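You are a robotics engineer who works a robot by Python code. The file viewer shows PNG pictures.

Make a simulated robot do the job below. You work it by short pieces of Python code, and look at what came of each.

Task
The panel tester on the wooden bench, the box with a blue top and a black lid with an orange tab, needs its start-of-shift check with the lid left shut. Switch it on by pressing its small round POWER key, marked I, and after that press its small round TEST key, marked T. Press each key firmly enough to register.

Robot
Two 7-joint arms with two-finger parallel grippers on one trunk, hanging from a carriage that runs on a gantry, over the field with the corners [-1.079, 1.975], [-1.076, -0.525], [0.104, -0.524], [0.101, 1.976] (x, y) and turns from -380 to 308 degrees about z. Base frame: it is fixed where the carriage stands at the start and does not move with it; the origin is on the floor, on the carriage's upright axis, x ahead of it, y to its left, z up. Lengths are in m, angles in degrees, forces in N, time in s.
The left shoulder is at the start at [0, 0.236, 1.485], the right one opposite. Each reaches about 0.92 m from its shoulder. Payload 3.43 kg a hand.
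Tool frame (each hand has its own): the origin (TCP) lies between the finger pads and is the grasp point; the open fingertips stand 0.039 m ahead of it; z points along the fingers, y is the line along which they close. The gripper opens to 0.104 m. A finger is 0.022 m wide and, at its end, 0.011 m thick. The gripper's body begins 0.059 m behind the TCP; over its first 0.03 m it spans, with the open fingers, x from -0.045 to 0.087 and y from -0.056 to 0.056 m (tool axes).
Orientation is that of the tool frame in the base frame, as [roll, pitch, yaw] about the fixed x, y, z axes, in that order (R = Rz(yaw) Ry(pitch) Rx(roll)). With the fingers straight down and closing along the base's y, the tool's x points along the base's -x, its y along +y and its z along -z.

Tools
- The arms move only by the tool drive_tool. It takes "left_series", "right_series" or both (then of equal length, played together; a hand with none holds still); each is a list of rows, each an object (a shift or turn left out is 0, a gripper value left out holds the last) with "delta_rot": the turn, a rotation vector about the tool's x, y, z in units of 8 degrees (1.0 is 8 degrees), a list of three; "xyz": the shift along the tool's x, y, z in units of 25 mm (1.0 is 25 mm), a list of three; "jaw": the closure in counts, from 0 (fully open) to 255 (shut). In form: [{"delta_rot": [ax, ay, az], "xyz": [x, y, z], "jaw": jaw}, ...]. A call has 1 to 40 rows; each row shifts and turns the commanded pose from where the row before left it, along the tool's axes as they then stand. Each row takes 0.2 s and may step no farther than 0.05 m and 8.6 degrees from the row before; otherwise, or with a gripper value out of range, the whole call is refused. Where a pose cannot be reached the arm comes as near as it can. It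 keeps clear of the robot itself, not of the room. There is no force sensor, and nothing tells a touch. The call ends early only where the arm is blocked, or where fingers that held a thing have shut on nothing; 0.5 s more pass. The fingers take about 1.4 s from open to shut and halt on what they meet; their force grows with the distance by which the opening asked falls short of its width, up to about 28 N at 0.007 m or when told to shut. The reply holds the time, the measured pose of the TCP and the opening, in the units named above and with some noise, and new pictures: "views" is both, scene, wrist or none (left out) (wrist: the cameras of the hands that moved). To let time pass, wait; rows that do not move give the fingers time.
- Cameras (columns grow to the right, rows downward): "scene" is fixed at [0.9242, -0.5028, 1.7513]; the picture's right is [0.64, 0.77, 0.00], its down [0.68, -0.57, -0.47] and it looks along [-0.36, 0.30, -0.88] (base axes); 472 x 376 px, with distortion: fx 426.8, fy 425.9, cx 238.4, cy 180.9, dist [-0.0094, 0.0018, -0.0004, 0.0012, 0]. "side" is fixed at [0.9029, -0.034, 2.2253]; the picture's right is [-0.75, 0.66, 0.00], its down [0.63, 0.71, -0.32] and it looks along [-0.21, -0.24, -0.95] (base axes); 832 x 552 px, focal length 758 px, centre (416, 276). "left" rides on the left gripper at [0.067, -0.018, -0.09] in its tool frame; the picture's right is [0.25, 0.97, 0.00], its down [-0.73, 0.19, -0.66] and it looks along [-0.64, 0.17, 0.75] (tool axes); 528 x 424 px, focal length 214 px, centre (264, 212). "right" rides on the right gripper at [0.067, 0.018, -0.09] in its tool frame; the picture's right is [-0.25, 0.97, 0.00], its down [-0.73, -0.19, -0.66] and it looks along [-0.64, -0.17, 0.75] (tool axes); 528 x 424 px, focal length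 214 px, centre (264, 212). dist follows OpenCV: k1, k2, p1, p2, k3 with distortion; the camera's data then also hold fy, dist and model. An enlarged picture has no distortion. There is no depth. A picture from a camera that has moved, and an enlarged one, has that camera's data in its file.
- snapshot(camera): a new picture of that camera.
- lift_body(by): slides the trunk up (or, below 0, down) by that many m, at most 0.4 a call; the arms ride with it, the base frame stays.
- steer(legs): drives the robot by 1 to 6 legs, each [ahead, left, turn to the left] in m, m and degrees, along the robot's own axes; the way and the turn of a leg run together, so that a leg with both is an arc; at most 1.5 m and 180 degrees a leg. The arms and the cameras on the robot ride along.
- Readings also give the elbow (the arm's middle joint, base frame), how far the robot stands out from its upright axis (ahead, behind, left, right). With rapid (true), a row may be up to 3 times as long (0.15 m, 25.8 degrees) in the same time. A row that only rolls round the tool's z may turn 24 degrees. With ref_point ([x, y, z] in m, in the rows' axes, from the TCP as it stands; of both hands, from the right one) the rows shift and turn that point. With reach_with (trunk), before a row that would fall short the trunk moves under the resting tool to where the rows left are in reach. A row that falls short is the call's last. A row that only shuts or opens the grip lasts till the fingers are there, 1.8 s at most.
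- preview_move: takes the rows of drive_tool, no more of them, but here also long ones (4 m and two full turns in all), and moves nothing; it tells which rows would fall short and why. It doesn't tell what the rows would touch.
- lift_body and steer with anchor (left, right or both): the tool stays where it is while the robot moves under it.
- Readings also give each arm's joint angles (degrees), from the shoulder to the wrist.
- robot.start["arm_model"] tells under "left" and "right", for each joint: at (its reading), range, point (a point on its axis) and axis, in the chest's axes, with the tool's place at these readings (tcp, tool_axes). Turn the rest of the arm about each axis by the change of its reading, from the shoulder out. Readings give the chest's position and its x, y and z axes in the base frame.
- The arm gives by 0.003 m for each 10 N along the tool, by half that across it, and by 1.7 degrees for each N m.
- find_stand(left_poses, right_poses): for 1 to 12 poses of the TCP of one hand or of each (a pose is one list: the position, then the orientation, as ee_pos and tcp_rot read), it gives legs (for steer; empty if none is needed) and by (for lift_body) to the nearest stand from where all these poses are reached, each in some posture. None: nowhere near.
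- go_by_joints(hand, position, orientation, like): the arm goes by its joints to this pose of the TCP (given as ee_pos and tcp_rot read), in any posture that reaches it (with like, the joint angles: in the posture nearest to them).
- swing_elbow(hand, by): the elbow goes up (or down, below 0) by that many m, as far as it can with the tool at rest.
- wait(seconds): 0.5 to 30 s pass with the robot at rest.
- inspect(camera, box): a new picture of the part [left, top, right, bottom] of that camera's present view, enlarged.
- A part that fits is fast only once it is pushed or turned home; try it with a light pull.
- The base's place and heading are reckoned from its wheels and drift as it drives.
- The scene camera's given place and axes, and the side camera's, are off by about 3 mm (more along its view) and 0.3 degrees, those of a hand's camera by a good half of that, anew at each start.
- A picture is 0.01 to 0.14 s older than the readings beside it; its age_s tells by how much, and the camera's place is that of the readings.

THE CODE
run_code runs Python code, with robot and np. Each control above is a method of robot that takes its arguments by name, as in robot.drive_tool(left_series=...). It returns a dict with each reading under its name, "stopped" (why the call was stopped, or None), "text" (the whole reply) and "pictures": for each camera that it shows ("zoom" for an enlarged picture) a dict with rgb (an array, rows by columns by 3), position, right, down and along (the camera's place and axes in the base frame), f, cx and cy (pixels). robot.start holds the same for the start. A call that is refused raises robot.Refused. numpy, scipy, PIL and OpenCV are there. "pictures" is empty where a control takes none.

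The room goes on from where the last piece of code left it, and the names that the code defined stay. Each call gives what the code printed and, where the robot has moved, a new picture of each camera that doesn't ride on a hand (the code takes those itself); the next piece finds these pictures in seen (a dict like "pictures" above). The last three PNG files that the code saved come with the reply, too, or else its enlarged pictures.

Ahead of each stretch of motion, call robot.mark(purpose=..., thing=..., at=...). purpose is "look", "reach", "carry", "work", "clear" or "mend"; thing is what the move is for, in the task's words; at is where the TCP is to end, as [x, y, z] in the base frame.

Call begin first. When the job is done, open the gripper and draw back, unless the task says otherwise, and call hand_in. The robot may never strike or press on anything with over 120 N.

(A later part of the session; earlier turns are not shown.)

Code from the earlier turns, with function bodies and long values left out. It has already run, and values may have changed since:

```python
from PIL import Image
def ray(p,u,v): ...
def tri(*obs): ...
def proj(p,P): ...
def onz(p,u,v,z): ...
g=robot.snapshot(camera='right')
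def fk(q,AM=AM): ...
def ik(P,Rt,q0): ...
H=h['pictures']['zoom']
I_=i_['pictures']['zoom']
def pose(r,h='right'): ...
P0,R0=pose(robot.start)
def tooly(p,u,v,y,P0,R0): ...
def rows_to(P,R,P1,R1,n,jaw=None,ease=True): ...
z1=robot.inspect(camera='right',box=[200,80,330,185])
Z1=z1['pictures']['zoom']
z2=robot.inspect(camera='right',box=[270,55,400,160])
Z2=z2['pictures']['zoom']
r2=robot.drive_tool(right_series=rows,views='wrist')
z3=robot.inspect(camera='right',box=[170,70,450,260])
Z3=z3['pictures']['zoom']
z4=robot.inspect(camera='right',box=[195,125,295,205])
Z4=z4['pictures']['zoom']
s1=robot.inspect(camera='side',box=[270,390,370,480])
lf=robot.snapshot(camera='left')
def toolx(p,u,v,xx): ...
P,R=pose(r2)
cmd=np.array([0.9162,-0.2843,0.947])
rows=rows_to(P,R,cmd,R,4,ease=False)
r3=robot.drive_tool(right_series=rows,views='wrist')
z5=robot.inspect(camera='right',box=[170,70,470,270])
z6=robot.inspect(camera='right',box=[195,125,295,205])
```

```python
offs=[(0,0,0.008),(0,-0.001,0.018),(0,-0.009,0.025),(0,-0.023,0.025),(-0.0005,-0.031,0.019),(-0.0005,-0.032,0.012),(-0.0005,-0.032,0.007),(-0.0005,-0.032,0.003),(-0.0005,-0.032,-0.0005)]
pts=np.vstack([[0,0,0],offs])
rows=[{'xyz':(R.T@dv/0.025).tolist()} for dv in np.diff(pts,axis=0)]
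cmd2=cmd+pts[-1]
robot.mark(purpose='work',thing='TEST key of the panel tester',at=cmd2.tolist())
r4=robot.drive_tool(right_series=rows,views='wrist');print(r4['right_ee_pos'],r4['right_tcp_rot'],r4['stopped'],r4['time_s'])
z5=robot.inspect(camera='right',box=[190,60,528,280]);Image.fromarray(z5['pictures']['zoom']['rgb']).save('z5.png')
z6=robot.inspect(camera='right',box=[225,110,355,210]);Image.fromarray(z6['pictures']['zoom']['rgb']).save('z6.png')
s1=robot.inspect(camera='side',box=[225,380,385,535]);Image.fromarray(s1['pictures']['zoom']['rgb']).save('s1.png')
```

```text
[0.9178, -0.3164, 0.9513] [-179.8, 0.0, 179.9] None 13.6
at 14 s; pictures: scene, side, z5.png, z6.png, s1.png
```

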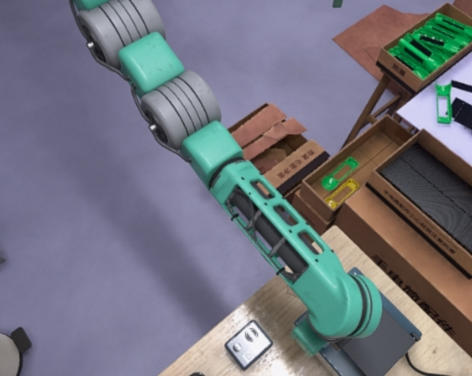

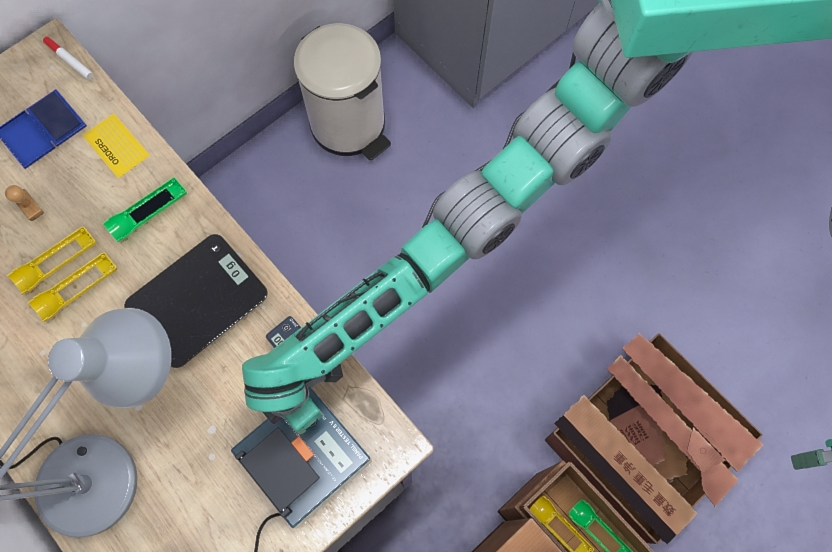

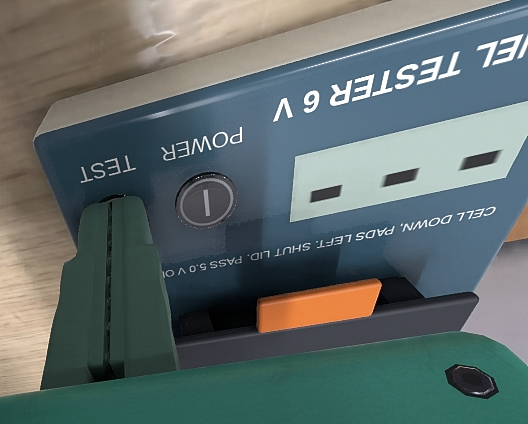

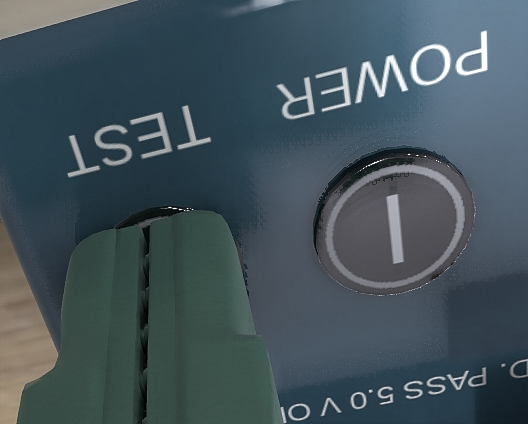

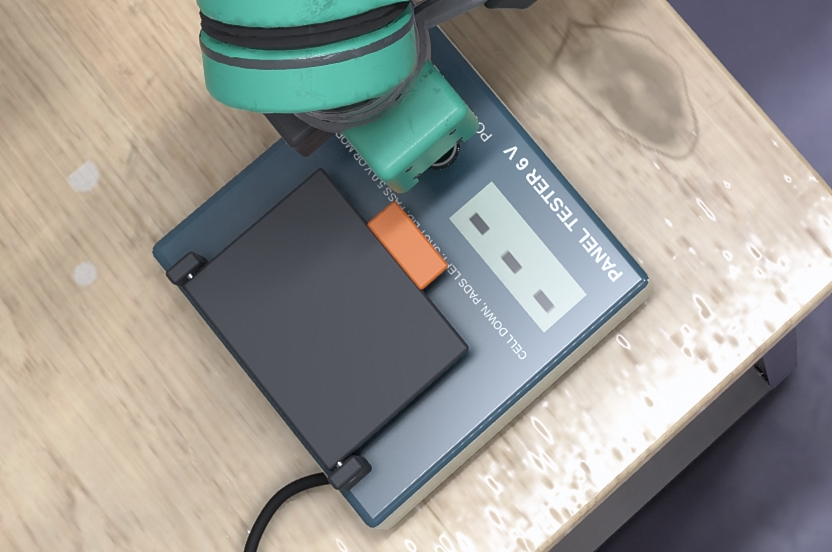

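```python
offs=[(0,0,0.012),(-0.002,0,0.035),(-0.012,0,0.062),(-0.032,0,0.088),(-0.06,0,0.108),(-0.092,0,0.123),(-0.122,0,0.134),(-0.147,0,0.141),(-0.163,0,0.145),(-0.17,0,0.146)]
pts=np.vstack([[0,0,0],offs])
rows=[{'xyz':(R.T@dv/0.025).tolist()} for dv in np.diff(pts,axis=0)]
rows[2]['jaw']=0
print(robot.preview_move(right_series=rows)['text'])
robot.mark(purpose='clear',thing='panel tester',at=(cmd2+pts[-1]).tolist())
r5=robot.drive_tool(right_series=rows);print(r5['right_ee_pos'],r5['right_gripper_width'],r5['stopped'],r5['time_s'])
s1=robot.inspect(camera='side',box=[225,380,385,535]);Image.fromarray(s1['pictures']['zoom']['rgb']).save('s1.png')
```

```text
every row is in reach
[0.7465, -0.3181, 1.0941] 0.1039 None 16.0
at 16 s; pictures: scene, side, s1.png
```

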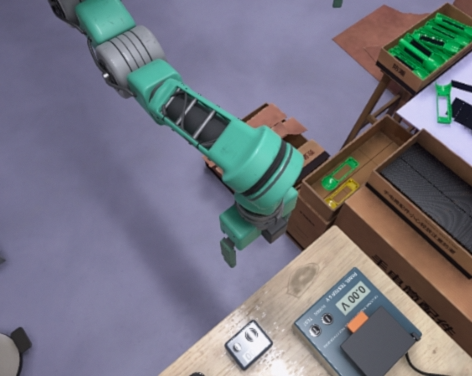

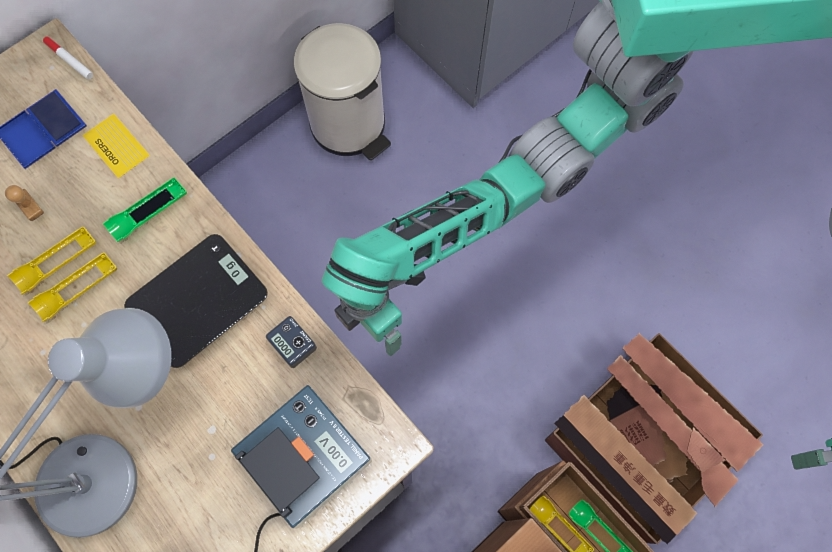

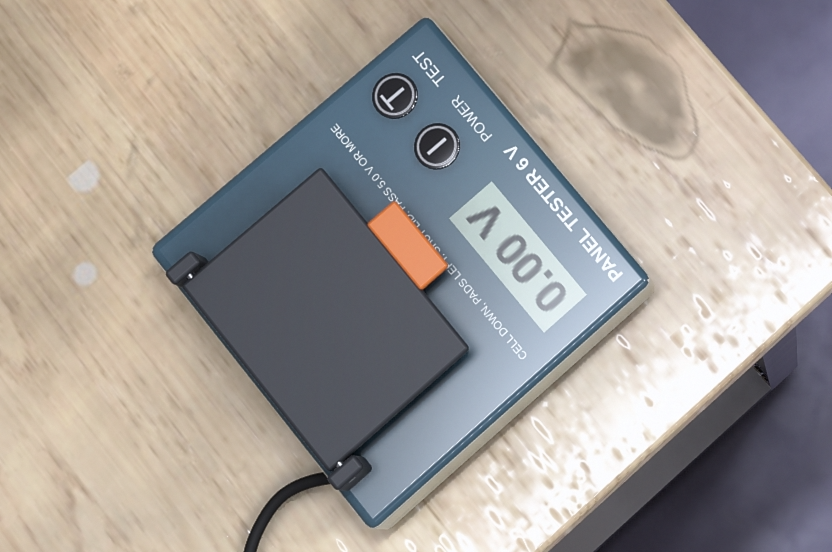

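Request:
hand_in()

```text
Handed in.
```

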